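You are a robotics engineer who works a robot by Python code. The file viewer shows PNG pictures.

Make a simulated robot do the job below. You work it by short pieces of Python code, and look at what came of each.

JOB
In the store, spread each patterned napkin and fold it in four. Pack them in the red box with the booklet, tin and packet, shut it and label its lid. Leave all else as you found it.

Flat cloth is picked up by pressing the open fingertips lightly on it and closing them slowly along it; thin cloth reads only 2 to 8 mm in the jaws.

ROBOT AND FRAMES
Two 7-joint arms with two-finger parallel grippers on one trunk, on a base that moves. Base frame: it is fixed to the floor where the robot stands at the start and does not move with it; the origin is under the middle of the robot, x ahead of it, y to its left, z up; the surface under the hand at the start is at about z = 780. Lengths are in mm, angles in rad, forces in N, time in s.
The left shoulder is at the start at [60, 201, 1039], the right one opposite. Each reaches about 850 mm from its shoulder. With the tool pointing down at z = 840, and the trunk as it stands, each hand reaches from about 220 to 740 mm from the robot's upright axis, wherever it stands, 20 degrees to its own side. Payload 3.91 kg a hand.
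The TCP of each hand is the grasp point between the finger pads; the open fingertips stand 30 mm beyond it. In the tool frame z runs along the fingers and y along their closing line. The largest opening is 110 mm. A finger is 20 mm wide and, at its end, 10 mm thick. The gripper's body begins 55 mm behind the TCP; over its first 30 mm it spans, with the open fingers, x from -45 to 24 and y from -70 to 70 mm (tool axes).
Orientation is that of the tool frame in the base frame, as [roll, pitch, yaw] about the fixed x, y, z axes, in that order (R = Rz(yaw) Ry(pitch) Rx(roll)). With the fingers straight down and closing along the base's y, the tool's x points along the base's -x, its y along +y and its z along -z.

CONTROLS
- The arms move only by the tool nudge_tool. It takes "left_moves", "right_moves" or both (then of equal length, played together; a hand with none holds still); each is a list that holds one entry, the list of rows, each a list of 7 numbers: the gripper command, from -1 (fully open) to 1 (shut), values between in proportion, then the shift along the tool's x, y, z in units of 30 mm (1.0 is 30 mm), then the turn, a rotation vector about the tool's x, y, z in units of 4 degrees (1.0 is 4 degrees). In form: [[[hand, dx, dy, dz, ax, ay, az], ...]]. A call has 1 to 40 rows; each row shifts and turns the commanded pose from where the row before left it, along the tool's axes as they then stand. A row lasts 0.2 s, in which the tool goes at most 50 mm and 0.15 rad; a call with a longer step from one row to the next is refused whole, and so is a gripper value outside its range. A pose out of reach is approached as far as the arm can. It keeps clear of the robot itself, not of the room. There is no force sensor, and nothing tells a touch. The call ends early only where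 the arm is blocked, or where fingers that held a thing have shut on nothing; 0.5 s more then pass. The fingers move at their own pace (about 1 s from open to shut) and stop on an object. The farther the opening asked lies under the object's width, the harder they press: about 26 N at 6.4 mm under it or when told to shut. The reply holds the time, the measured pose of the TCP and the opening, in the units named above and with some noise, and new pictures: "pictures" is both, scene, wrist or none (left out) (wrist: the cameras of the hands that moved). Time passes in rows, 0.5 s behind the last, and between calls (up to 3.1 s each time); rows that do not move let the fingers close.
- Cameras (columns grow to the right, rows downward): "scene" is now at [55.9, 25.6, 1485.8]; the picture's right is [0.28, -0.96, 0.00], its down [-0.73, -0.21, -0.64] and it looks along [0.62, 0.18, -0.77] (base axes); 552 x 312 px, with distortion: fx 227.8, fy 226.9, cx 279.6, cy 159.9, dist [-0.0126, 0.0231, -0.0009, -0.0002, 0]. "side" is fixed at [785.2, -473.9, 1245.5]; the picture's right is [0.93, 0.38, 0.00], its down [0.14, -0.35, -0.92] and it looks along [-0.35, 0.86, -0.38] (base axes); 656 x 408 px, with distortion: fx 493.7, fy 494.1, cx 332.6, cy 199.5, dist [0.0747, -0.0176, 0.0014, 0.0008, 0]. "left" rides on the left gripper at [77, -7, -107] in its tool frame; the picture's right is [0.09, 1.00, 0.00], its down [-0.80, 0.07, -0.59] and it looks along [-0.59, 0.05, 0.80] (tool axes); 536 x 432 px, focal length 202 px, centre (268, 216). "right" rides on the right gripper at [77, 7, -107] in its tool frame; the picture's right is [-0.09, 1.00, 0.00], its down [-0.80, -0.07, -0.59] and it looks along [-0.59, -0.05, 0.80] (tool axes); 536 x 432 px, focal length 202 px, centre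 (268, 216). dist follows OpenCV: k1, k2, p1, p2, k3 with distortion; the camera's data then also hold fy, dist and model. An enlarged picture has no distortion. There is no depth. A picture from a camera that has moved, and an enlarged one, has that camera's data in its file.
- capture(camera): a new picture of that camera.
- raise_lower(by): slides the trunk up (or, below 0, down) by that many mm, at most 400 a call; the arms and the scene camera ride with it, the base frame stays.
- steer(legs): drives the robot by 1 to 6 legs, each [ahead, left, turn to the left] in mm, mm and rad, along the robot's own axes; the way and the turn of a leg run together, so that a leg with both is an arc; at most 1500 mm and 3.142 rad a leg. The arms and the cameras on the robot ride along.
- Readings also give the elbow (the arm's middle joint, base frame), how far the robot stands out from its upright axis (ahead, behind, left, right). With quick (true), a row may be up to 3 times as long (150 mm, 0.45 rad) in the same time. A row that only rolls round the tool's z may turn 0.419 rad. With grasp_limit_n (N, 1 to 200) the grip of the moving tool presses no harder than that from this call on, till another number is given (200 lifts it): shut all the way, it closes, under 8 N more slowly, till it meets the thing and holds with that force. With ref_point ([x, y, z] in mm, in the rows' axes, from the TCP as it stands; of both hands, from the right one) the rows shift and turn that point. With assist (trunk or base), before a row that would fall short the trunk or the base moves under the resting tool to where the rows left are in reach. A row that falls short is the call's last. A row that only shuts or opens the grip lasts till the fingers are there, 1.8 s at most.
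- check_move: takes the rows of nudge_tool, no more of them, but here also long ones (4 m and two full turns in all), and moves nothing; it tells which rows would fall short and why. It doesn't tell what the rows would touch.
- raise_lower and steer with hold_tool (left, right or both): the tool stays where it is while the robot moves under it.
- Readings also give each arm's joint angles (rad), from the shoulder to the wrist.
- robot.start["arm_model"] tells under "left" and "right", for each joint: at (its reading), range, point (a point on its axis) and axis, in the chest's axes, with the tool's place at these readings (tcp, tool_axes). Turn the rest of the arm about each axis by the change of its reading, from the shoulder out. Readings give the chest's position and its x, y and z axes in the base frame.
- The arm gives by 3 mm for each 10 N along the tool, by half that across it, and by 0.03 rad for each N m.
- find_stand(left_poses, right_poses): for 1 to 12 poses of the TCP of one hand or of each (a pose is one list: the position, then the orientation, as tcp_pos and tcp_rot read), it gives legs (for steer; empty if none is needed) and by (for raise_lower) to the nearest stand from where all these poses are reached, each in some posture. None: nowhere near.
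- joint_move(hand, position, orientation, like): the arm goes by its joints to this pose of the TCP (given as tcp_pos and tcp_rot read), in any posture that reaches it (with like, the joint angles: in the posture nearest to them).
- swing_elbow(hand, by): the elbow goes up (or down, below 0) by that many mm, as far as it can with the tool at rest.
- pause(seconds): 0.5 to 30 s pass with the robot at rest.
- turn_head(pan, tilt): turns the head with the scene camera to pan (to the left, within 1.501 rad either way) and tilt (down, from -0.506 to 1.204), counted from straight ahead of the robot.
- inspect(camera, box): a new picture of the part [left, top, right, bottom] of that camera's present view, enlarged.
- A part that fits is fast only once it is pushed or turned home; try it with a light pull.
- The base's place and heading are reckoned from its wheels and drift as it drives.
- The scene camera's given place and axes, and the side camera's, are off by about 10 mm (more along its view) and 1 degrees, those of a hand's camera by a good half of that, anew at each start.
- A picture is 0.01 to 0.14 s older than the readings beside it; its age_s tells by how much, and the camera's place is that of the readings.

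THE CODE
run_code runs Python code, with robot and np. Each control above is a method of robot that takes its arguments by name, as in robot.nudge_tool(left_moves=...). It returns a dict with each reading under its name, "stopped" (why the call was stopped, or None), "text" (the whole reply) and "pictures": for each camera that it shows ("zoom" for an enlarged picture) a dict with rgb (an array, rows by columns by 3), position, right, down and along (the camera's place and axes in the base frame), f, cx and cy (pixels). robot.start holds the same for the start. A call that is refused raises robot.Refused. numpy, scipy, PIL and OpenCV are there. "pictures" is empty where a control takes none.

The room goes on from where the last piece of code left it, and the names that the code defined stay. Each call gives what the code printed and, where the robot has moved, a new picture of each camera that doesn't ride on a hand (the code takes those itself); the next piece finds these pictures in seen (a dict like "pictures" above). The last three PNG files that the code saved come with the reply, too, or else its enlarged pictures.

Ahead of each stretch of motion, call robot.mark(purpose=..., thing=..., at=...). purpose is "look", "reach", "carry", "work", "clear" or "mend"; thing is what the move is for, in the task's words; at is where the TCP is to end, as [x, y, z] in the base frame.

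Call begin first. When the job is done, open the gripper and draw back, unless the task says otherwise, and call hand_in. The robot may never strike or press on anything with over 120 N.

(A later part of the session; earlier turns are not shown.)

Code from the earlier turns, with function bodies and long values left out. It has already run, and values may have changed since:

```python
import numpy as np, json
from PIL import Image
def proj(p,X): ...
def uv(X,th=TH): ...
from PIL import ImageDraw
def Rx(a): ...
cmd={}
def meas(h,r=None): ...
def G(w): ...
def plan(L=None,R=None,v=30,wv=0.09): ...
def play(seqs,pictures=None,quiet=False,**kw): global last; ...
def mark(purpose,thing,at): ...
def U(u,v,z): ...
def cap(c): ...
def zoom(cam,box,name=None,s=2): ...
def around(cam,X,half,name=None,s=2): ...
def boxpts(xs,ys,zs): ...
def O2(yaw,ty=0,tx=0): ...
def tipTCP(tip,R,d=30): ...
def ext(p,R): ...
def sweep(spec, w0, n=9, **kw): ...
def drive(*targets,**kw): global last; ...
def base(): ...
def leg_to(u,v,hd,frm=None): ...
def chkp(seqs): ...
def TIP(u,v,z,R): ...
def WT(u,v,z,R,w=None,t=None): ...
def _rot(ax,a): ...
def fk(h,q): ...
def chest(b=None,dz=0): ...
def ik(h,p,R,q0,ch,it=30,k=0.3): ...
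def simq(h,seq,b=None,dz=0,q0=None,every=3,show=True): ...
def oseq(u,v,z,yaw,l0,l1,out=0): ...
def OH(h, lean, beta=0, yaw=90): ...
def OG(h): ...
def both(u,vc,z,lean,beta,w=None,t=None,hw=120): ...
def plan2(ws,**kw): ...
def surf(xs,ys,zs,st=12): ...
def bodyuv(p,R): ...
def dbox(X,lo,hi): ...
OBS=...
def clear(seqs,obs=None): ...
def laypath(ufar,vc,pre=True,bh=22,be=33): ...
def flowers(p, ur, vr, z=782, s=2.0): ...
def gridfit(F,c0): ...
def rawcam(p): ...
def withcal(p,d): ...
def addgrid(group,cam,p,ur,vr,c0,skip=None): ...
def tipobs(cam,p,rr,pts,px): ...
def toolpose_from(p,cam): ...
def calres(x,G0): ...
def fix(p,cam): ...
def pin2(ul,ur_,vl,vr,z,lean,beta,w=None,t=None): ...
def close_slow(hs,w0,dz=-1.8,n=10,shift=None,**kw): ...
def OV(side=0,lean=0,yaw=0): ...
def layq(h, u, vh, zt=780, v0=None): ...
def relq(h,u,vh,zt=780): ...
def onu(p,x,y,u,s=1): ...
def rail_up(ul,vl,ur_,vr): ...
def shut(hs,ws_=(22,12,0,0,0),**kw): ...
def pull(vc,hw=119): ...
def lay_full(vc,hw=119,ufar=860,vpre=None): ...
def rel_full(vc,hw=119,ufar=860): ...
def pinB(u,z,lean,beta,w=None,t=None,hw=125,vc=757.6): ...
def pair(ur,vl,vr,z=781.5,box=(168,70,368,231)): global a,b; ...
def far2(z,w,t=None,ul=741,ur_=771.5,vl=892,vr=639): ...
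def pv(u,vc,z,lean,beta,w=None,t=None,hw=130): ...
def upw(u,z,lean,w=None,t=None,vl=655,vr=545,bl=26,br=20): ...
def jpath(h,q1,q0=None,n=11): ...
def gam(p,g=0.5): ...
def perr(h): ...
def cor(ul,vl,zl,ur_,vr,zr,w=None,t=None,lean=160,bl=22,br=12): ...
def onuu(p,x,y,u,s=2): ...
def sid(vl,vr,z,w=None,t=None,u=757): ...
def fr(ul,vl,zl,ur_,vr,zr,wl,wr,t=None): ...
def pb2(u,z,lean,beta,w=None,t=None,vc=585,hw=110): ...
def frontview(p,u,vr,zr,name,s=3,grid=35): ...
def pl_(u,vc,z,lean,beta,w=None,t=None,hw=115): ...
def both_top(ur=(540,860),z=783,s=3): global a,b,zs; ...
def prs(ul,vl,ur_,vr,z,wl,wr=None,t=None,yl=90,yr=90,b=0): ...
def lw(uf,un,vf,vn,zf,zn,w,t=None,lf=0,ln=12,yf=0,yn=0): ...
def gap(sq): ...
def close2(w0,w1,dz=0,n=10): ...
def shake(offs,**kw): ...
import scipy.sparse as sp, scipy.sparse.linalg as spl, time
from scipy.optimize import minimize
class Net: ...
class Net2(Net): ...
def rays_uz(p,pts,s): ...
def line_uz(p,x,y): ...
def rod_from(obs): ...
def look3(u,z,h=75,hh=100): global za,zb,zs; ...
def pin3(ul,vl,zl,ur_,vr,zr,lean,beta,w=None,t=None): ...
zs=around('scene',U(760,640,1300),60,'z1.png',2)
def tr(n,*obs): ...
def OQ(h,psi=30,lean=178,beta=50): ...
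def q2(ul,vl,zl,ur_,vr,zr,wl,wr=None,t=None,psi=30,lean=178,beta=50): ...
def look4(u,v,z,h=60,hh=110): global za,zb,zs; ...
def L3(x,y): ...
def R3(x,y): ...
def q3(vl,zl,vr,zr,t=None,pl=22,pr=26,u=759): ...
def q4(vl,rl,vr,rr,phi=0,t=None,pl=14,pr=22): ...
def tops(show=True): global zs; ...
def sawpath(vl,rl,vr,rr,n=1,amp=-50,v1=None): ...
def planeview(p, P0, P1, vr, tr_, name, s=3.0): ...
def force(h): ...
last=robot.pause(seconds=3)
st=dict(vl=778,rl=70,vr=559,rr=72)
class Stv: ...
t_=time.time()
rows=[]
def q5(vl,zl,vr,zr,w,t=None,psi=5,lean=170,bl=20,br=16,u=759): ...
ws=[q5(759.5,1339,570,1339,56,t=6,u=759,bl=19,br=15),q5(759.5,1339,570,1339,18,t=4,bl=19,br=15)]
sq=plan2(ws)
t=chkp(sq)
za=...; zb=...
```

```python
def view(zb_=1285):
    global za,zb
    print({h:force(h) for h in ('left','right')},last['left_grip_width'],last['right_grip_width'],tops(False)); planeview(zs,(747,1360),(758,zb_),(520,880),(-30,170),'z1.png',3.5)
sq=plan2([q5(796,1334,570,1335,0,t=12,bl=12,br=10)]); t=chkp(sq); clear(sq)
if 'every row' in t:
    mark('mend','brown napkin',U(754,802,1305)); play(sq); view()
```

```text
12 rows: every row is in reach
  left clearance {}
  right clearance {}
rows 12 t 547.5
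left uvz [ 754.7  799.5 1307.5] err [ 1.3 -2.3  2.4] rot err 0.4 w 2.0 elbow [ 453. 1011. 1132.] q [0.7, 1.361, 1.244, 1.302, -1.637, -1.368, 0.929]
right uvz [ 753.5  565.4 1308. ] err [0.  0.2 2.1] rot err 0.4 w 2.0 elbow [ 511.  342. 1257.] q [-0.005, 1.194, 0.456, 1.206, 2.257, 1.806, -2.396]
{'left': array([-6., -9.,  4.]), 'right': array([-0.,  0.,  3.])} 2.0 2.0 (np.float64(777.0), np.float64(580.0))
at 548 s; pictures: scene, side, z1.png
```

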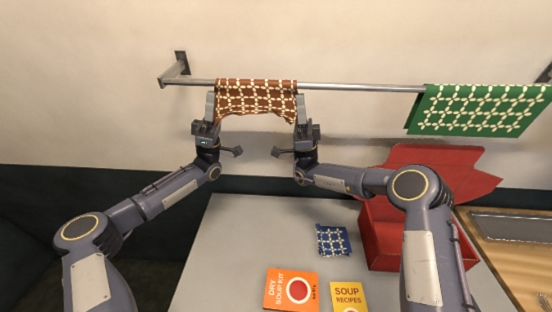

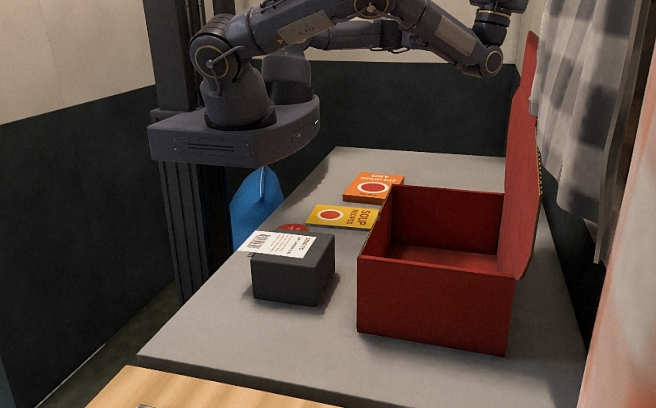

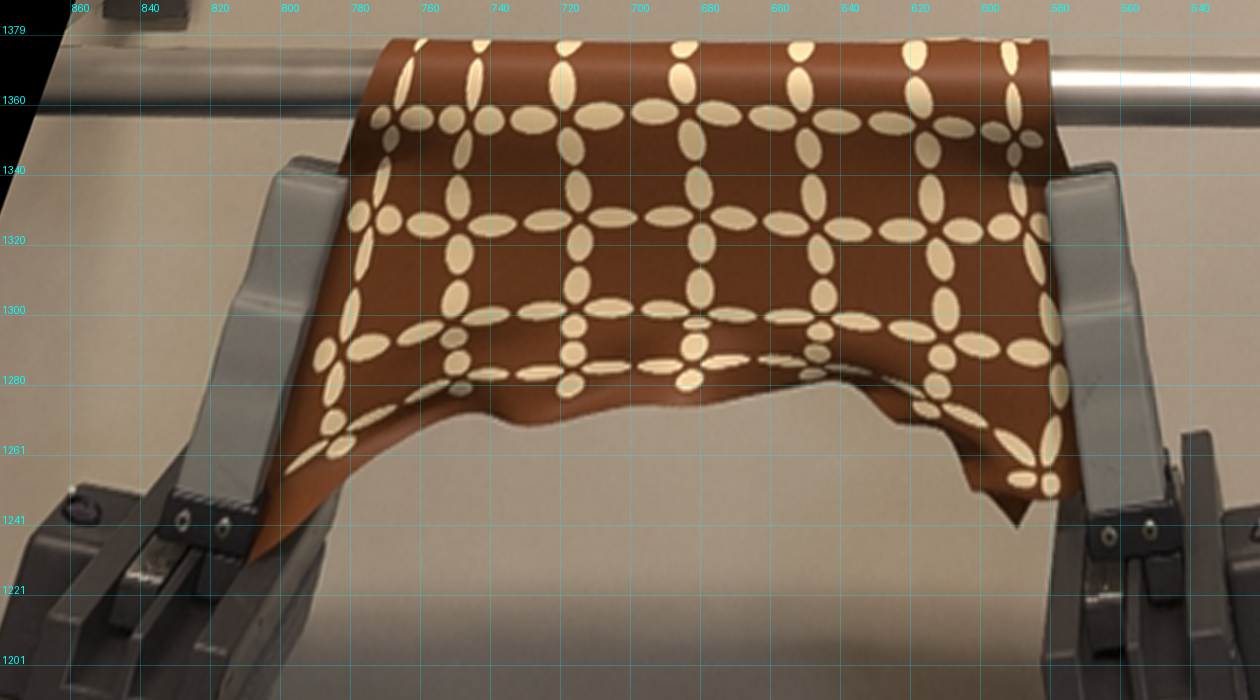

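```python
sq=plan2([q5(820,1333,569,1334,0,t=10,bl=8,br=7)]); t=chkp(sq); clear(sq)
if 'every row' in t:
    mark('mend','brown napkin',U(754,824,1304)); play(sq); view()
```

```text
10 rows: every row is in reach
  left clearance {}
  right clearance {}
rows 10 t 549.9
left uvz [ 754.6  819.4 1307. ] err [ 1.1 -4.3  3.3] rot err 0.2 w 2.0 elbow [ 452. 1012. 1125.] q [0.712, 1.379, 1.265, 1.293, -1.607, -1.4, 0.93]
right uvz [ 752.7  567.3 1306.6] err [-0.9  1.5  1.9] rot err 0.5 w 2.0 elbow [ 515.  349. 1249.] q [-0.017, 1.223, 0.482, 1.183, 2.278, 1.833, -2.409]
{'left': array([ -7., -22.,   6.]), 'right': array([-6.,  9.,  3.])} 2.0 2.0 (np.float64(797.0), np.float64(580.0))
at 550 s; pictures: scene, side, z1.png
```

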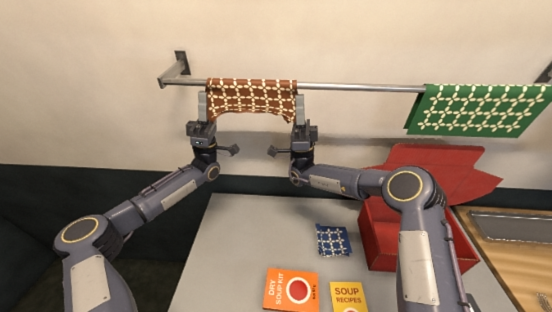

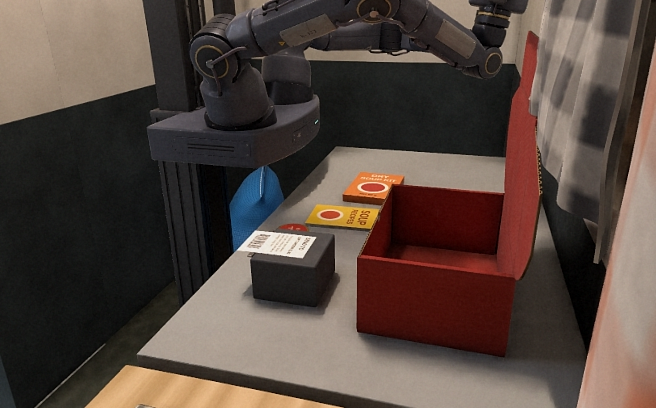

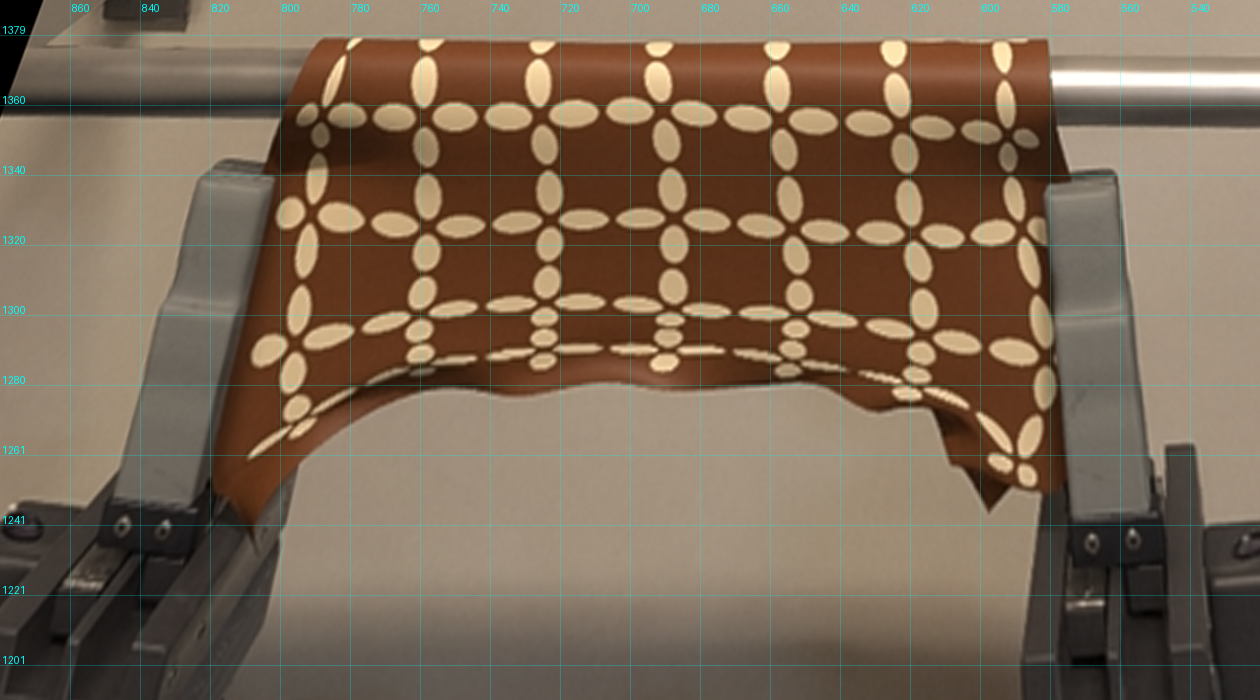

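```python
def q6(vl,zl,vr,zr,w,t=None,psi=18,lean=178,b=72,u=760,ur=None):
    return {'left':WT(u,vl,zl,OQ('left',psi,lean,b),w,t),'right':WT(ur or u,vr,zr,OQ('right',psi,lean,b),w,t)}
play(plan2([q5(809,1337,571,1337,0,t=6,bl=9,br=8)]),quiet=True)
ws=[q5(809,1337,571,1337,44,t=3,bl=9,br=8),q5(838,1310,552,1310,56,psi=10,lean=172,bl=18,br=16,t=3),q6(815,1225,570,1225,56,b=45),q6(745,1222,640,1222,56,b=68)]
sq=plan2(ws); print(gap(sq)); t=chkp(sq); clear(sq)
```

```text
[ 68.  68.  68.  81. 116. 147. 161. 176. 193. 211. 229. 247. 259. 257.
 231. 205. 193.]
17 rows: every row is in reach
  left clearance {}
  right clearance {'wingL': (22, 11)}
at 552 s; pictures: scene, side
```

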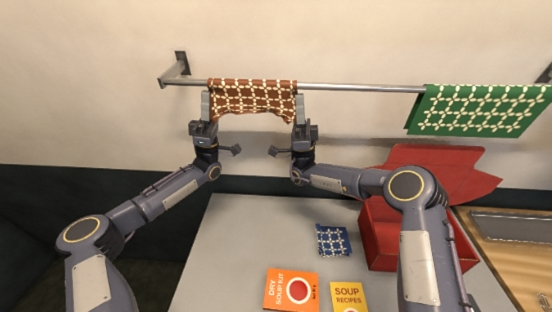

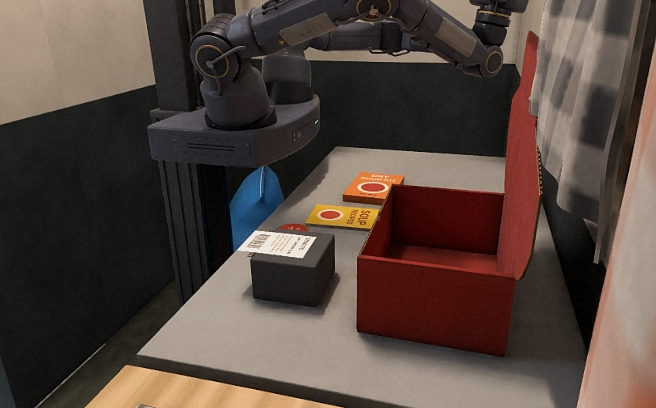

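```python
ws=[q5(809,1337,571,1337,44,t=3,bl=9,br=8),q5(840,1312,550,1312,56,psi=14,lean=172,bl=20,br=18,t=3),q6(822,1236,572,1238,56,b=48,psi=28),q6(750,1228,640,1228,56,b=68,psi=22)]
sq=plan2(ws); t=chkp(sq); clear(sq)
if 'every row' in t:
    mark('mend','brown napkin',U(750,776,1217)); play(sq); print(tops(False)); planeview(zs,(747,1360),(749,1285),(520,880),(-30,170),'z1.png',3.5)
    za=zoom('left',[118,0,418,242]); zb=zoom('right',[118,0,418,242]); Image.fromarray(np.hstack([za['rgb'],zb['rgb']]).astype(np.uint8)).resize((1608,648),Image.LANCZOS).save('z3.png')
    zd=around('side',U(760,690,1250),60,'z2.png',1)
```

```text
17 rows: every row is in reach
  left clearance {}
  right clearance {'wingL': (42, 8)}
rows 17 t 556.2
left uvz [ 751.2  774.9 1217.7] err [ 1.9 -0.7  0.9] rot err 0.2 w 54.9 elbow [ 394. 1042. 1245.] q [0.81, 0.979, 0.892, 1.381, -2.051, -1.096, 0.962]
right uvz [ 748.9  614.4 1217.4] err [-0.4  0.   0.6] rot err 0.1 w 54.9 elbow [ 460.  333. 1345.] q [-0.087, 0.894, 0.037, 1.489, 1.946, 1.278, -2.555]
(np.float64(797.0), np.float64(591.0))
at 556 s; pictures: scene, side, z1.png, z3.png, z2.png
```

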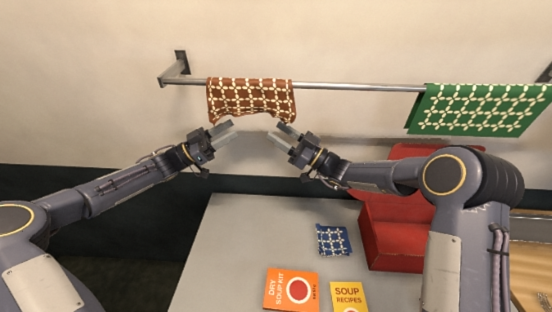

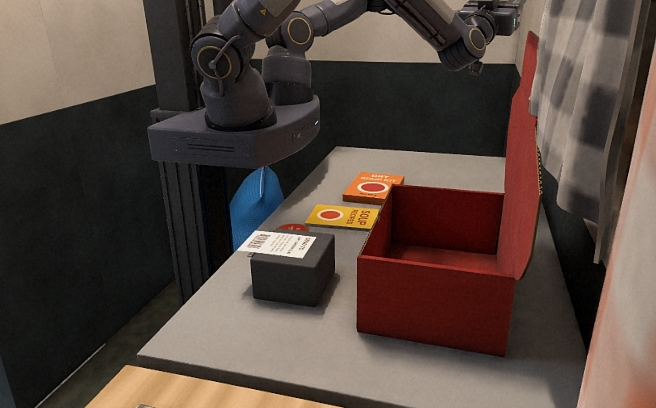

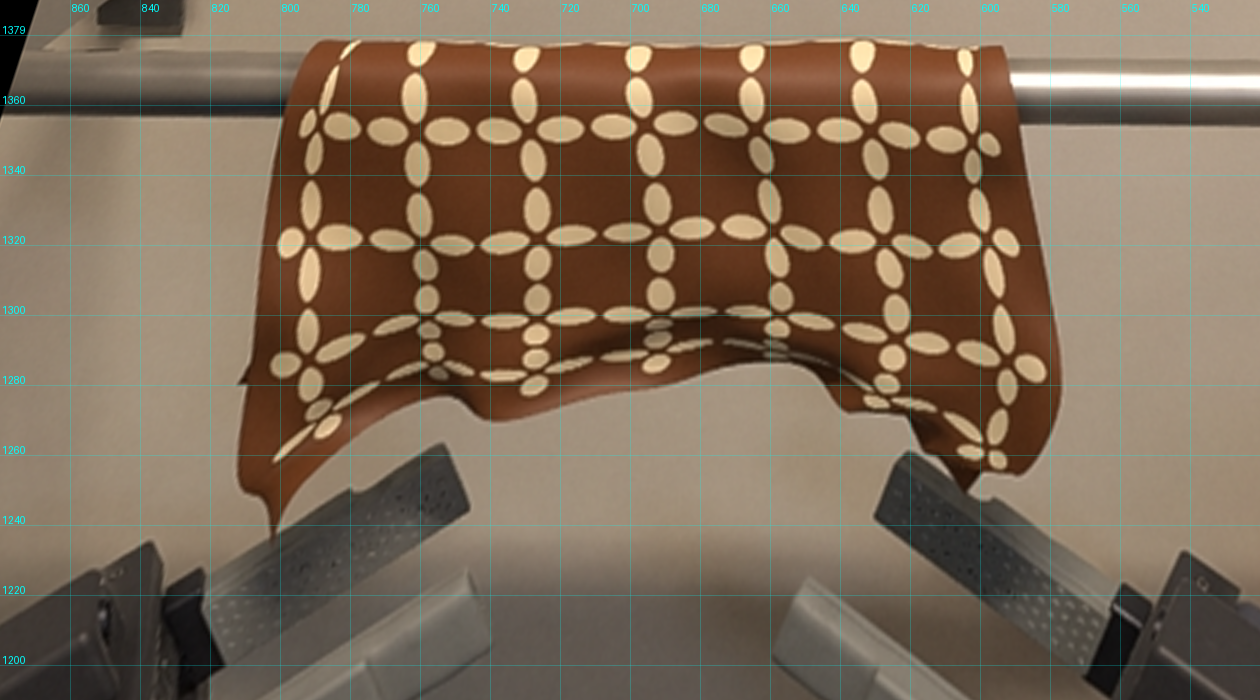

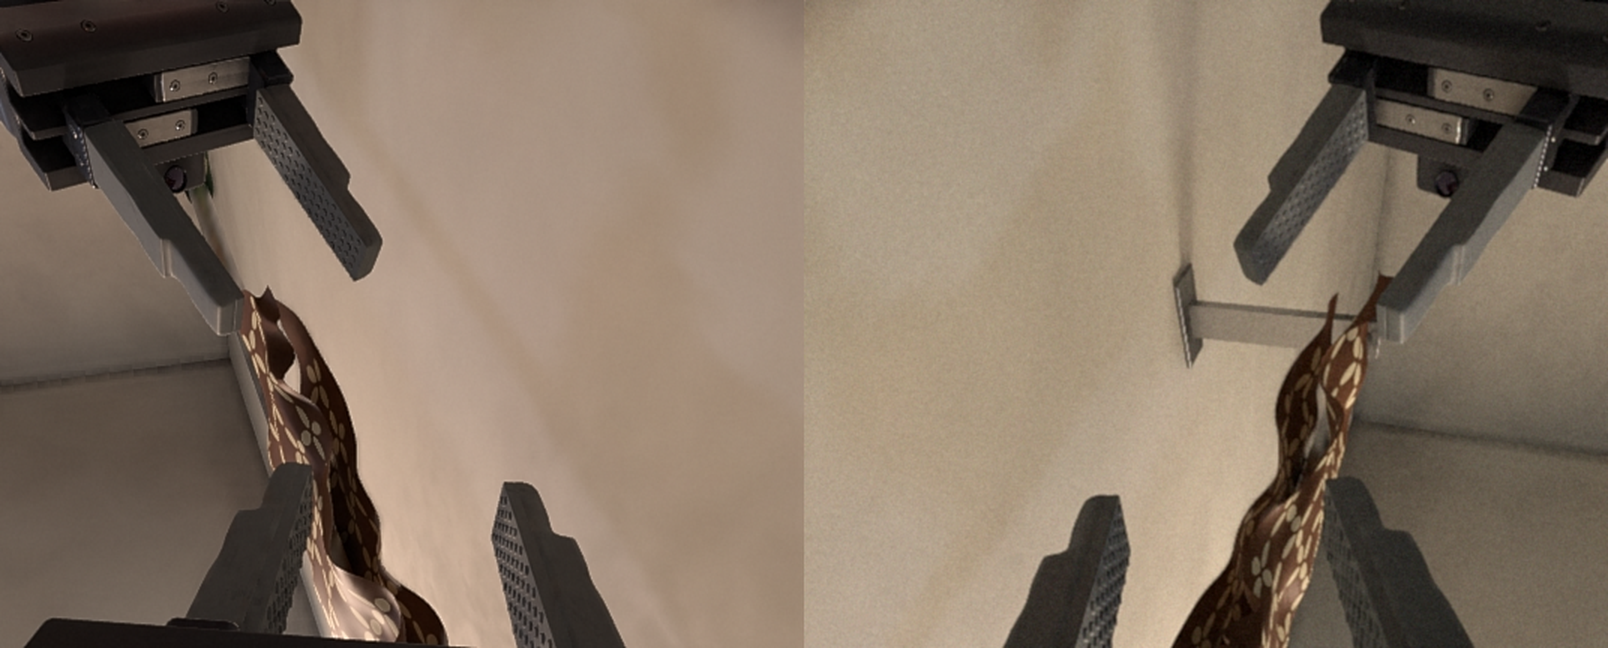

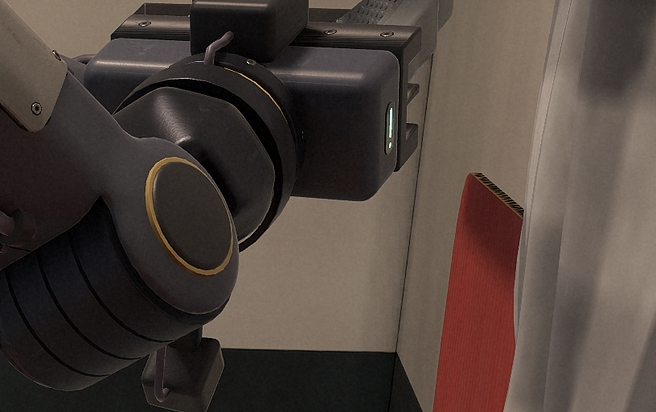

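```python
za=around('left',U(765,690,1295),48); zb=around('right',U(765,700,1295),48)
for p,n in ((za,'z2.png'),(zb,'z3.png')):
    im=(255*(np.array(p['rgb'])/255.)**0.55).astype(np.uint8); I=Image.fromarray(im).resize((1072,864),Image.LANCZOS); d=ImageDraw.Draw(I)
    for z,c in ((1280,'cyan'),(1300,'yellow'),(1320,'magenta')):
        Q=(proj(p,np.array([U(772,v,z) for v in np.arange(600,801,20)]))+.5)*2-.5; d.line([tuple(q) for q in Q],fill=c)
        for q,v in zip(Q,np.arange(600,801,20)):
            if z==1280: d.text((q[0]+3,q[1]),str(v),fill=c)
    I.save(n)
```

```text
at 556 s; pictures: z2.png, z3.png
```

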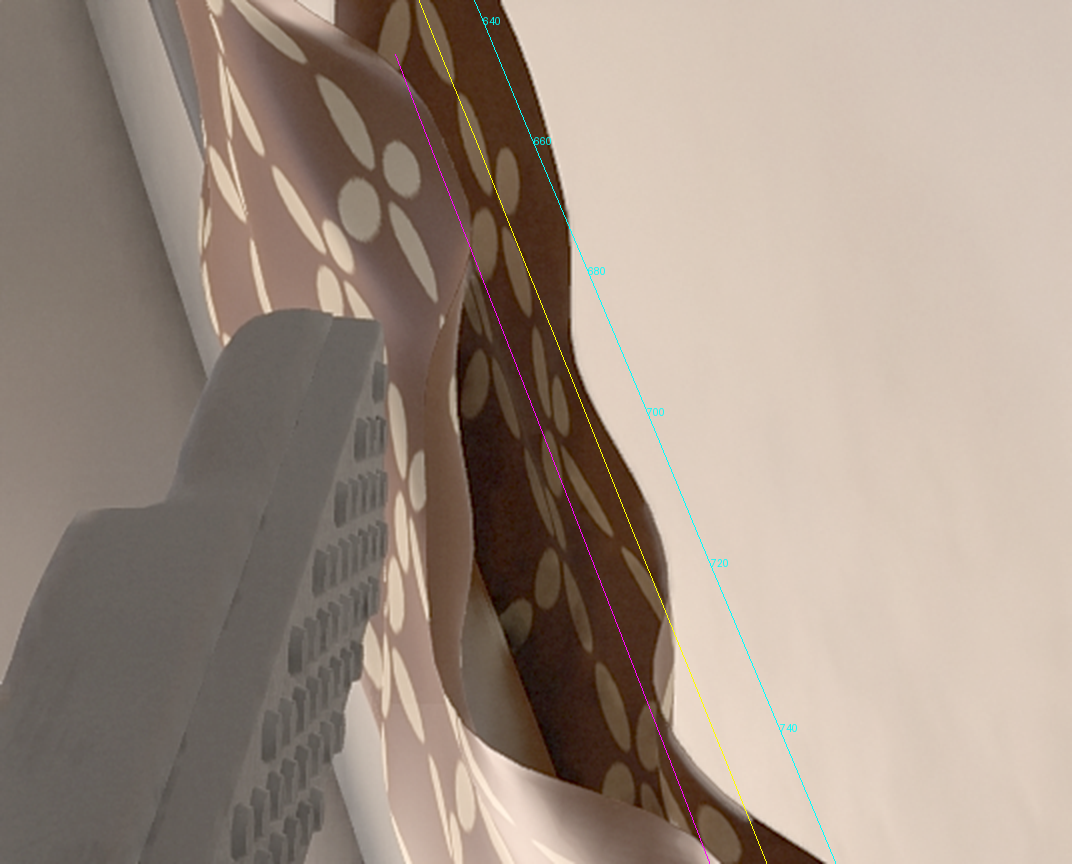

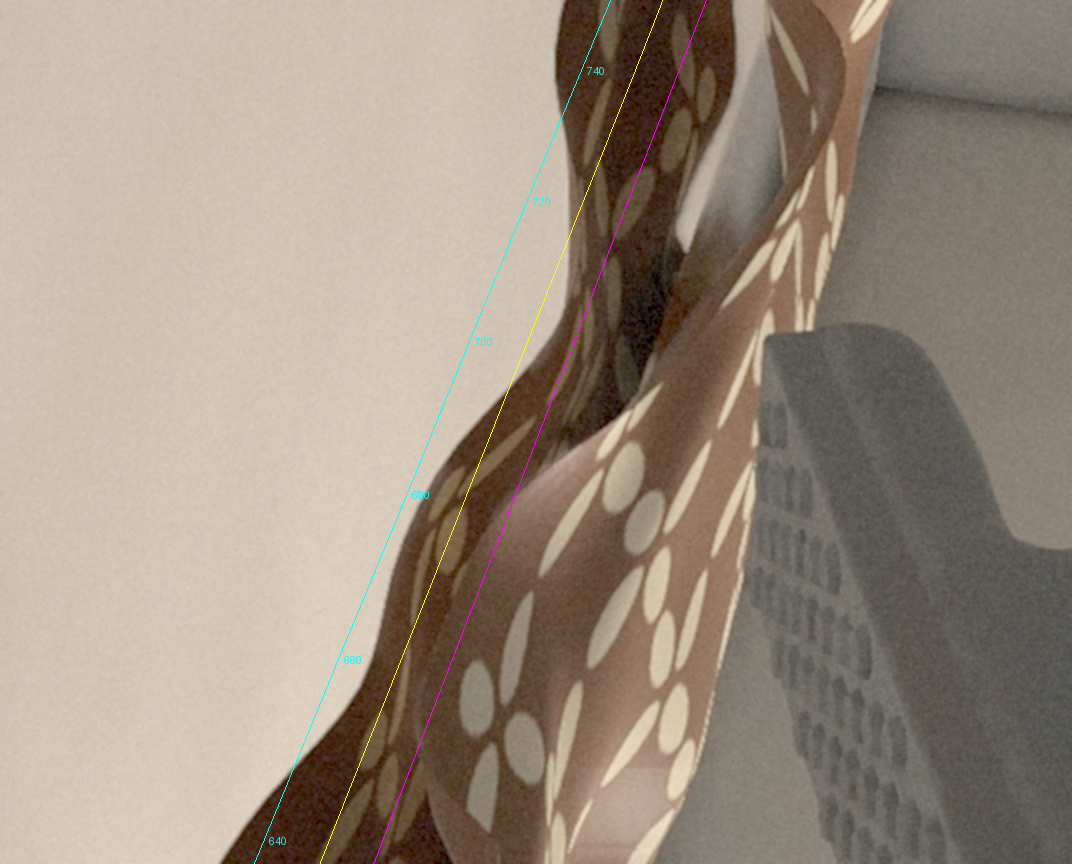

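```python
tr('front r3c1',(za,380,187),(zb,497,728))
for q in [(378,775),(443,520),(580,370)]:
    tr('back A %s'%(q,),(za,497,212),(zb,*q))
for q in [(443,520),(580,370),(607,235)]:
    tr('back B %s'%(q,),(za,552,435),(zb,*q))
tr('front edge',(za,470,240),(zb,413,700))
```

```text
front r3c1 [ 755.9  659.  1284.8] [0.8, 0.8]
back A (378, 775) [ 768.9  656.5 1294.5] [0.6, 0.6]
back A (443, 520) [ 765.1  674.1 1275.8] [1.3, 1.3]
back A (580, 370) [ 758.4  686.  1264.3] [1.9, 1.9]
back B (443, 520) [ 769.3  688.  1296.1] [2.9, 2.9]
back B (580, 370) [ 761.5  700.1 1281.8] [0.7, 0.7]
back B (607, 235) [ 759.8  708.2 1271.2] [0.6, 0.6]
front edge [ 765.5  663.1 1290.8] [1.3, 1.3]
at 556 s; pictures: none, as the robot has not moved
```

```python
OBS['bracket']=([745,915,1335],[912,965,1385])
ws=[q6(720,1250,668,1250,58,b=78,psi=9,u=761,t=4),q6(716,1280,672,1280,58,b=80,psi=6,u=761,t=5),q6(716,1280,672,1280,18,b=80,psi=6,u=761,t=4)]
sq=plan2(ws); print(gap(sq)); t=chkp(sq); clear(sq)
if 'every row' in t:
    mark('mend','brown napkin',U(758,745,1275)); play(sq,quiet=True)
    play({h:[(cmd[h][0],cmd[h][1],G(0))] for h in ('left','right')})
    E0={h:uv(meas(h)[0])-uv(cmd[h][0]) for h in ('left','right')}; view()
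    za=zoom('left',[158,60,378,237]); zb=zoom('right',[158,60,378,237]); Image.fromarray(np.hstack([za['rgb'],zb['rgb']]).astype(np.uint8)).resize((1608,648),Image.LANCZOS).save('z3.png')
```

```text
[185. 185. 184. 184. 185. 186. 187. 187. 187. 187. 187. 187. 187.]
13 rows: every row is in reach
  left clearance {'rod': (41, 8), 'bracket': (42, 12)}
  right clearance {'rod': (41, 8)}
rows 1 t 561.6
left uvz [ 759.   744.7 1275.8] err [ 1.2 -0.7  1. ] rot err 0.3 w 1.7 elbow [ 428.  988. 1287.] q [0.548, 0.908, 0.738, 1.03, -2.279, -1.349, 1.417]
right uvz [ 757.   642.6 1275.1] err [-0.7 -0.   0.3] rot err 0.4 w 2.0 elbow [ 454.  360. 1358.] q [-0.201, 0.887, -0.065, 1.143, 1.573, 1.281, -1.997]
{'left': array([0., 0., 0.]), 'right': array([0., 0., 0.])} 1.7 2.0 (np.float64(796.0), np.float64(591.0))
at 563 s; pictures: scene, side, z1.png, z3.png
```

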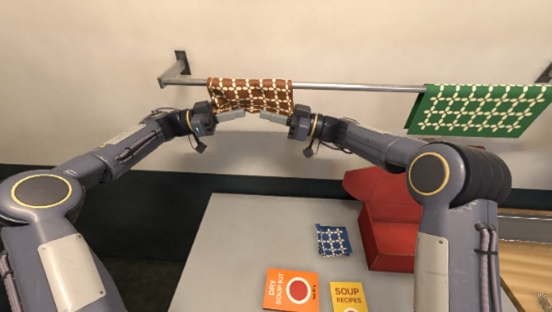

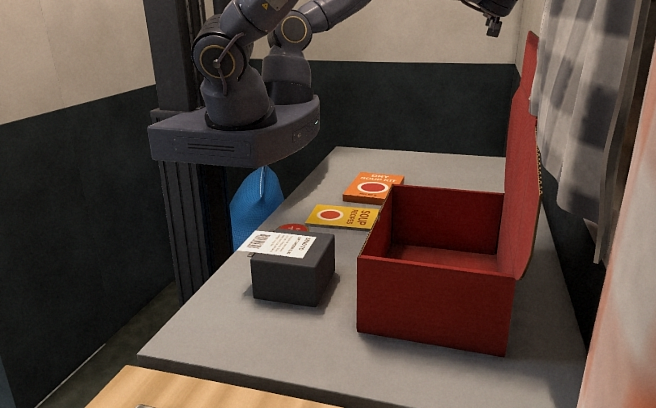

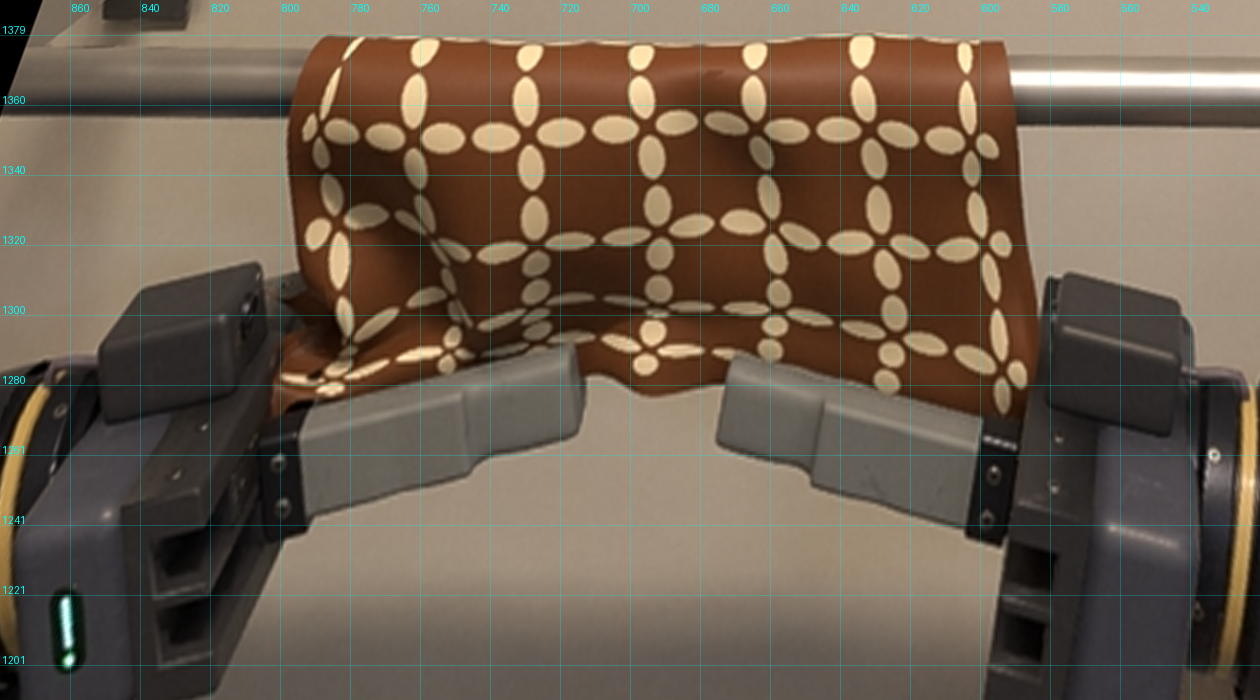

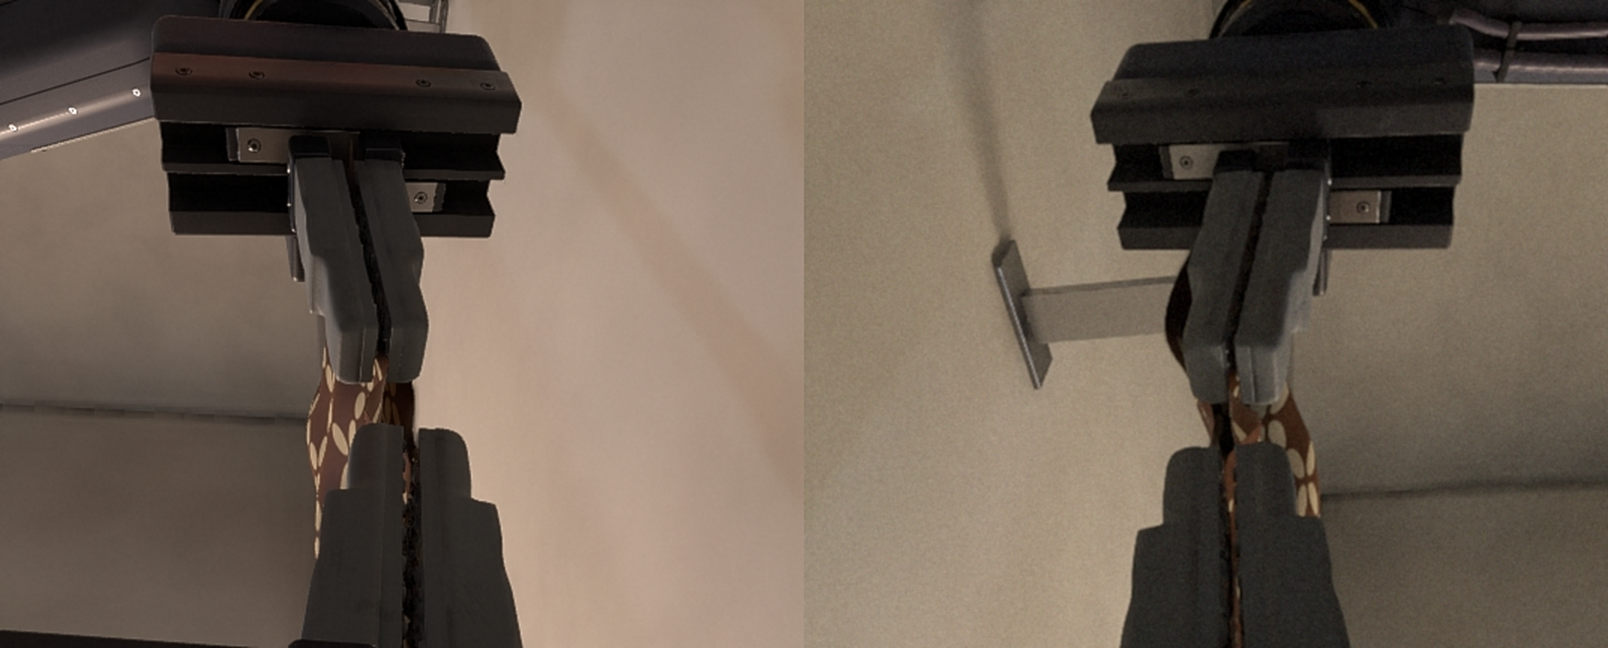

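```python
sq=plan2([q6(717,1266,671,1266,0,b=86,psi=6,u=761,t=8)]); t=chkp(sq); clear(sq)
if 'every row' in t:
    mark('mend','brown napkin',U(758,747,1264)); play(sq); view(1270)
```

```text
8 rows: every row is in reach
  left clearance {'rod': (41, 0), 'bracket': (36, 7)}
  right clearance {'rod': (41, 0)}
rows 8 t 564.8
left uvz [ 759.8  745.7 1264.9] err [ 2.  -1.1  1. ] rot err 0.3 w 1.7 elbow [ 427.  985. 1293.] q [0.531, 0.89, 0.712, 1.005, -2.363, -1.354, 1.459]
right uvz [ 757.3  641.4 1265.1] err [-0.5  0.2  1.2] rot err 0.4 w 2.0 elbow [ 449.  364. 1363.] q [-0.227, 0.871, -0.112, 1.131, 1.489, 1.257, -1.937]
{'left': array([ 5., -1., -0.]), 'right': array([1., 0., 6.])} 1.7 2.0 (np.float64(787.0), np.float64(597.0))
at 565 s; pictures: scene, side, z1.png
```

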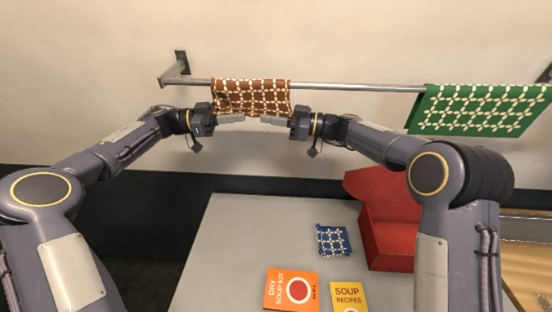

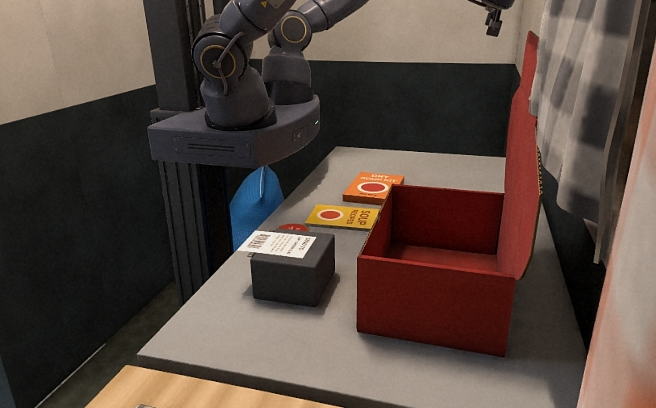

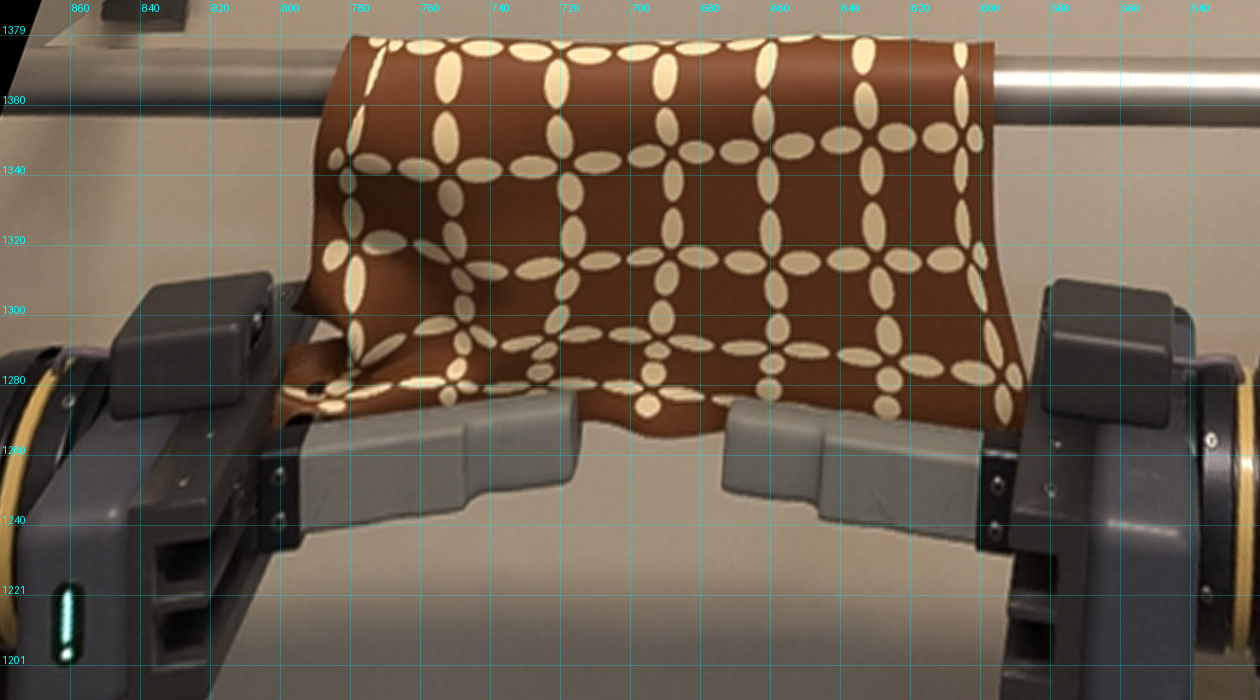

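```python
mark('mend','brown napkin',U(765,860,1262))
Rr=OQ('right',6,178,84)
wl=[WT(761,717,1270,OQ('left',6,178,85),0,t=2),WT(761,719,1268,OQ('left',6,178,85),40,t=3),WT(763,760,1232,OQ('left',8,178,76),40,t=3),WT(772,835,1240,OQ('left',10,178,58),30,t=4),WT(775,830,1268,OQ('left',10,178,55),28,t=3)]
wr=[WT(761,671,1273,Rr,0,t=2)]+[WT(761,671,1273+0.01*k,Rr,0) for k in range(1,5)]
sq=plan(L=wl,R=wr); t=chkp(sq); clear(sq)
if 'every row' in t:
    play(sq); view(1280); za=around('left',U(768,800,1290),70,'z3.png',2)
```

```text
15 rows: every row is in reach
  left clearance {'rod': (43, 1), 'bracket': (35, 1)}
  right clearance {'rod': (42, 14)}
rows 15 t 573.8
left uvz [ 771.5  854.2 1251.8] err [1.3 0.1 1. ] rot err 0.4 w 29.7 elbow [ 430. 1028. 1200.] q [0.73, 1.141, 0.894, 0.916, -2.094, -1.504, 1.316]
right uvz [ 757.5  641.6 1270.4] err [-0.3  0.2  0.5] rot err 0.3 w 2.0 elbow [ 450.  361. 1361.] q [-0.215, 0.874, -0.093, 1.131, 1.515, 1.265, -1.951]
{'left': array([1., 3., 1.]), 'right': array([3., 1., 1.])} 29.7 2.0 (np.float64(790.0), np.float64(594.0))
at 574 s; pictures: scene, side, z1.png, z3.png
```

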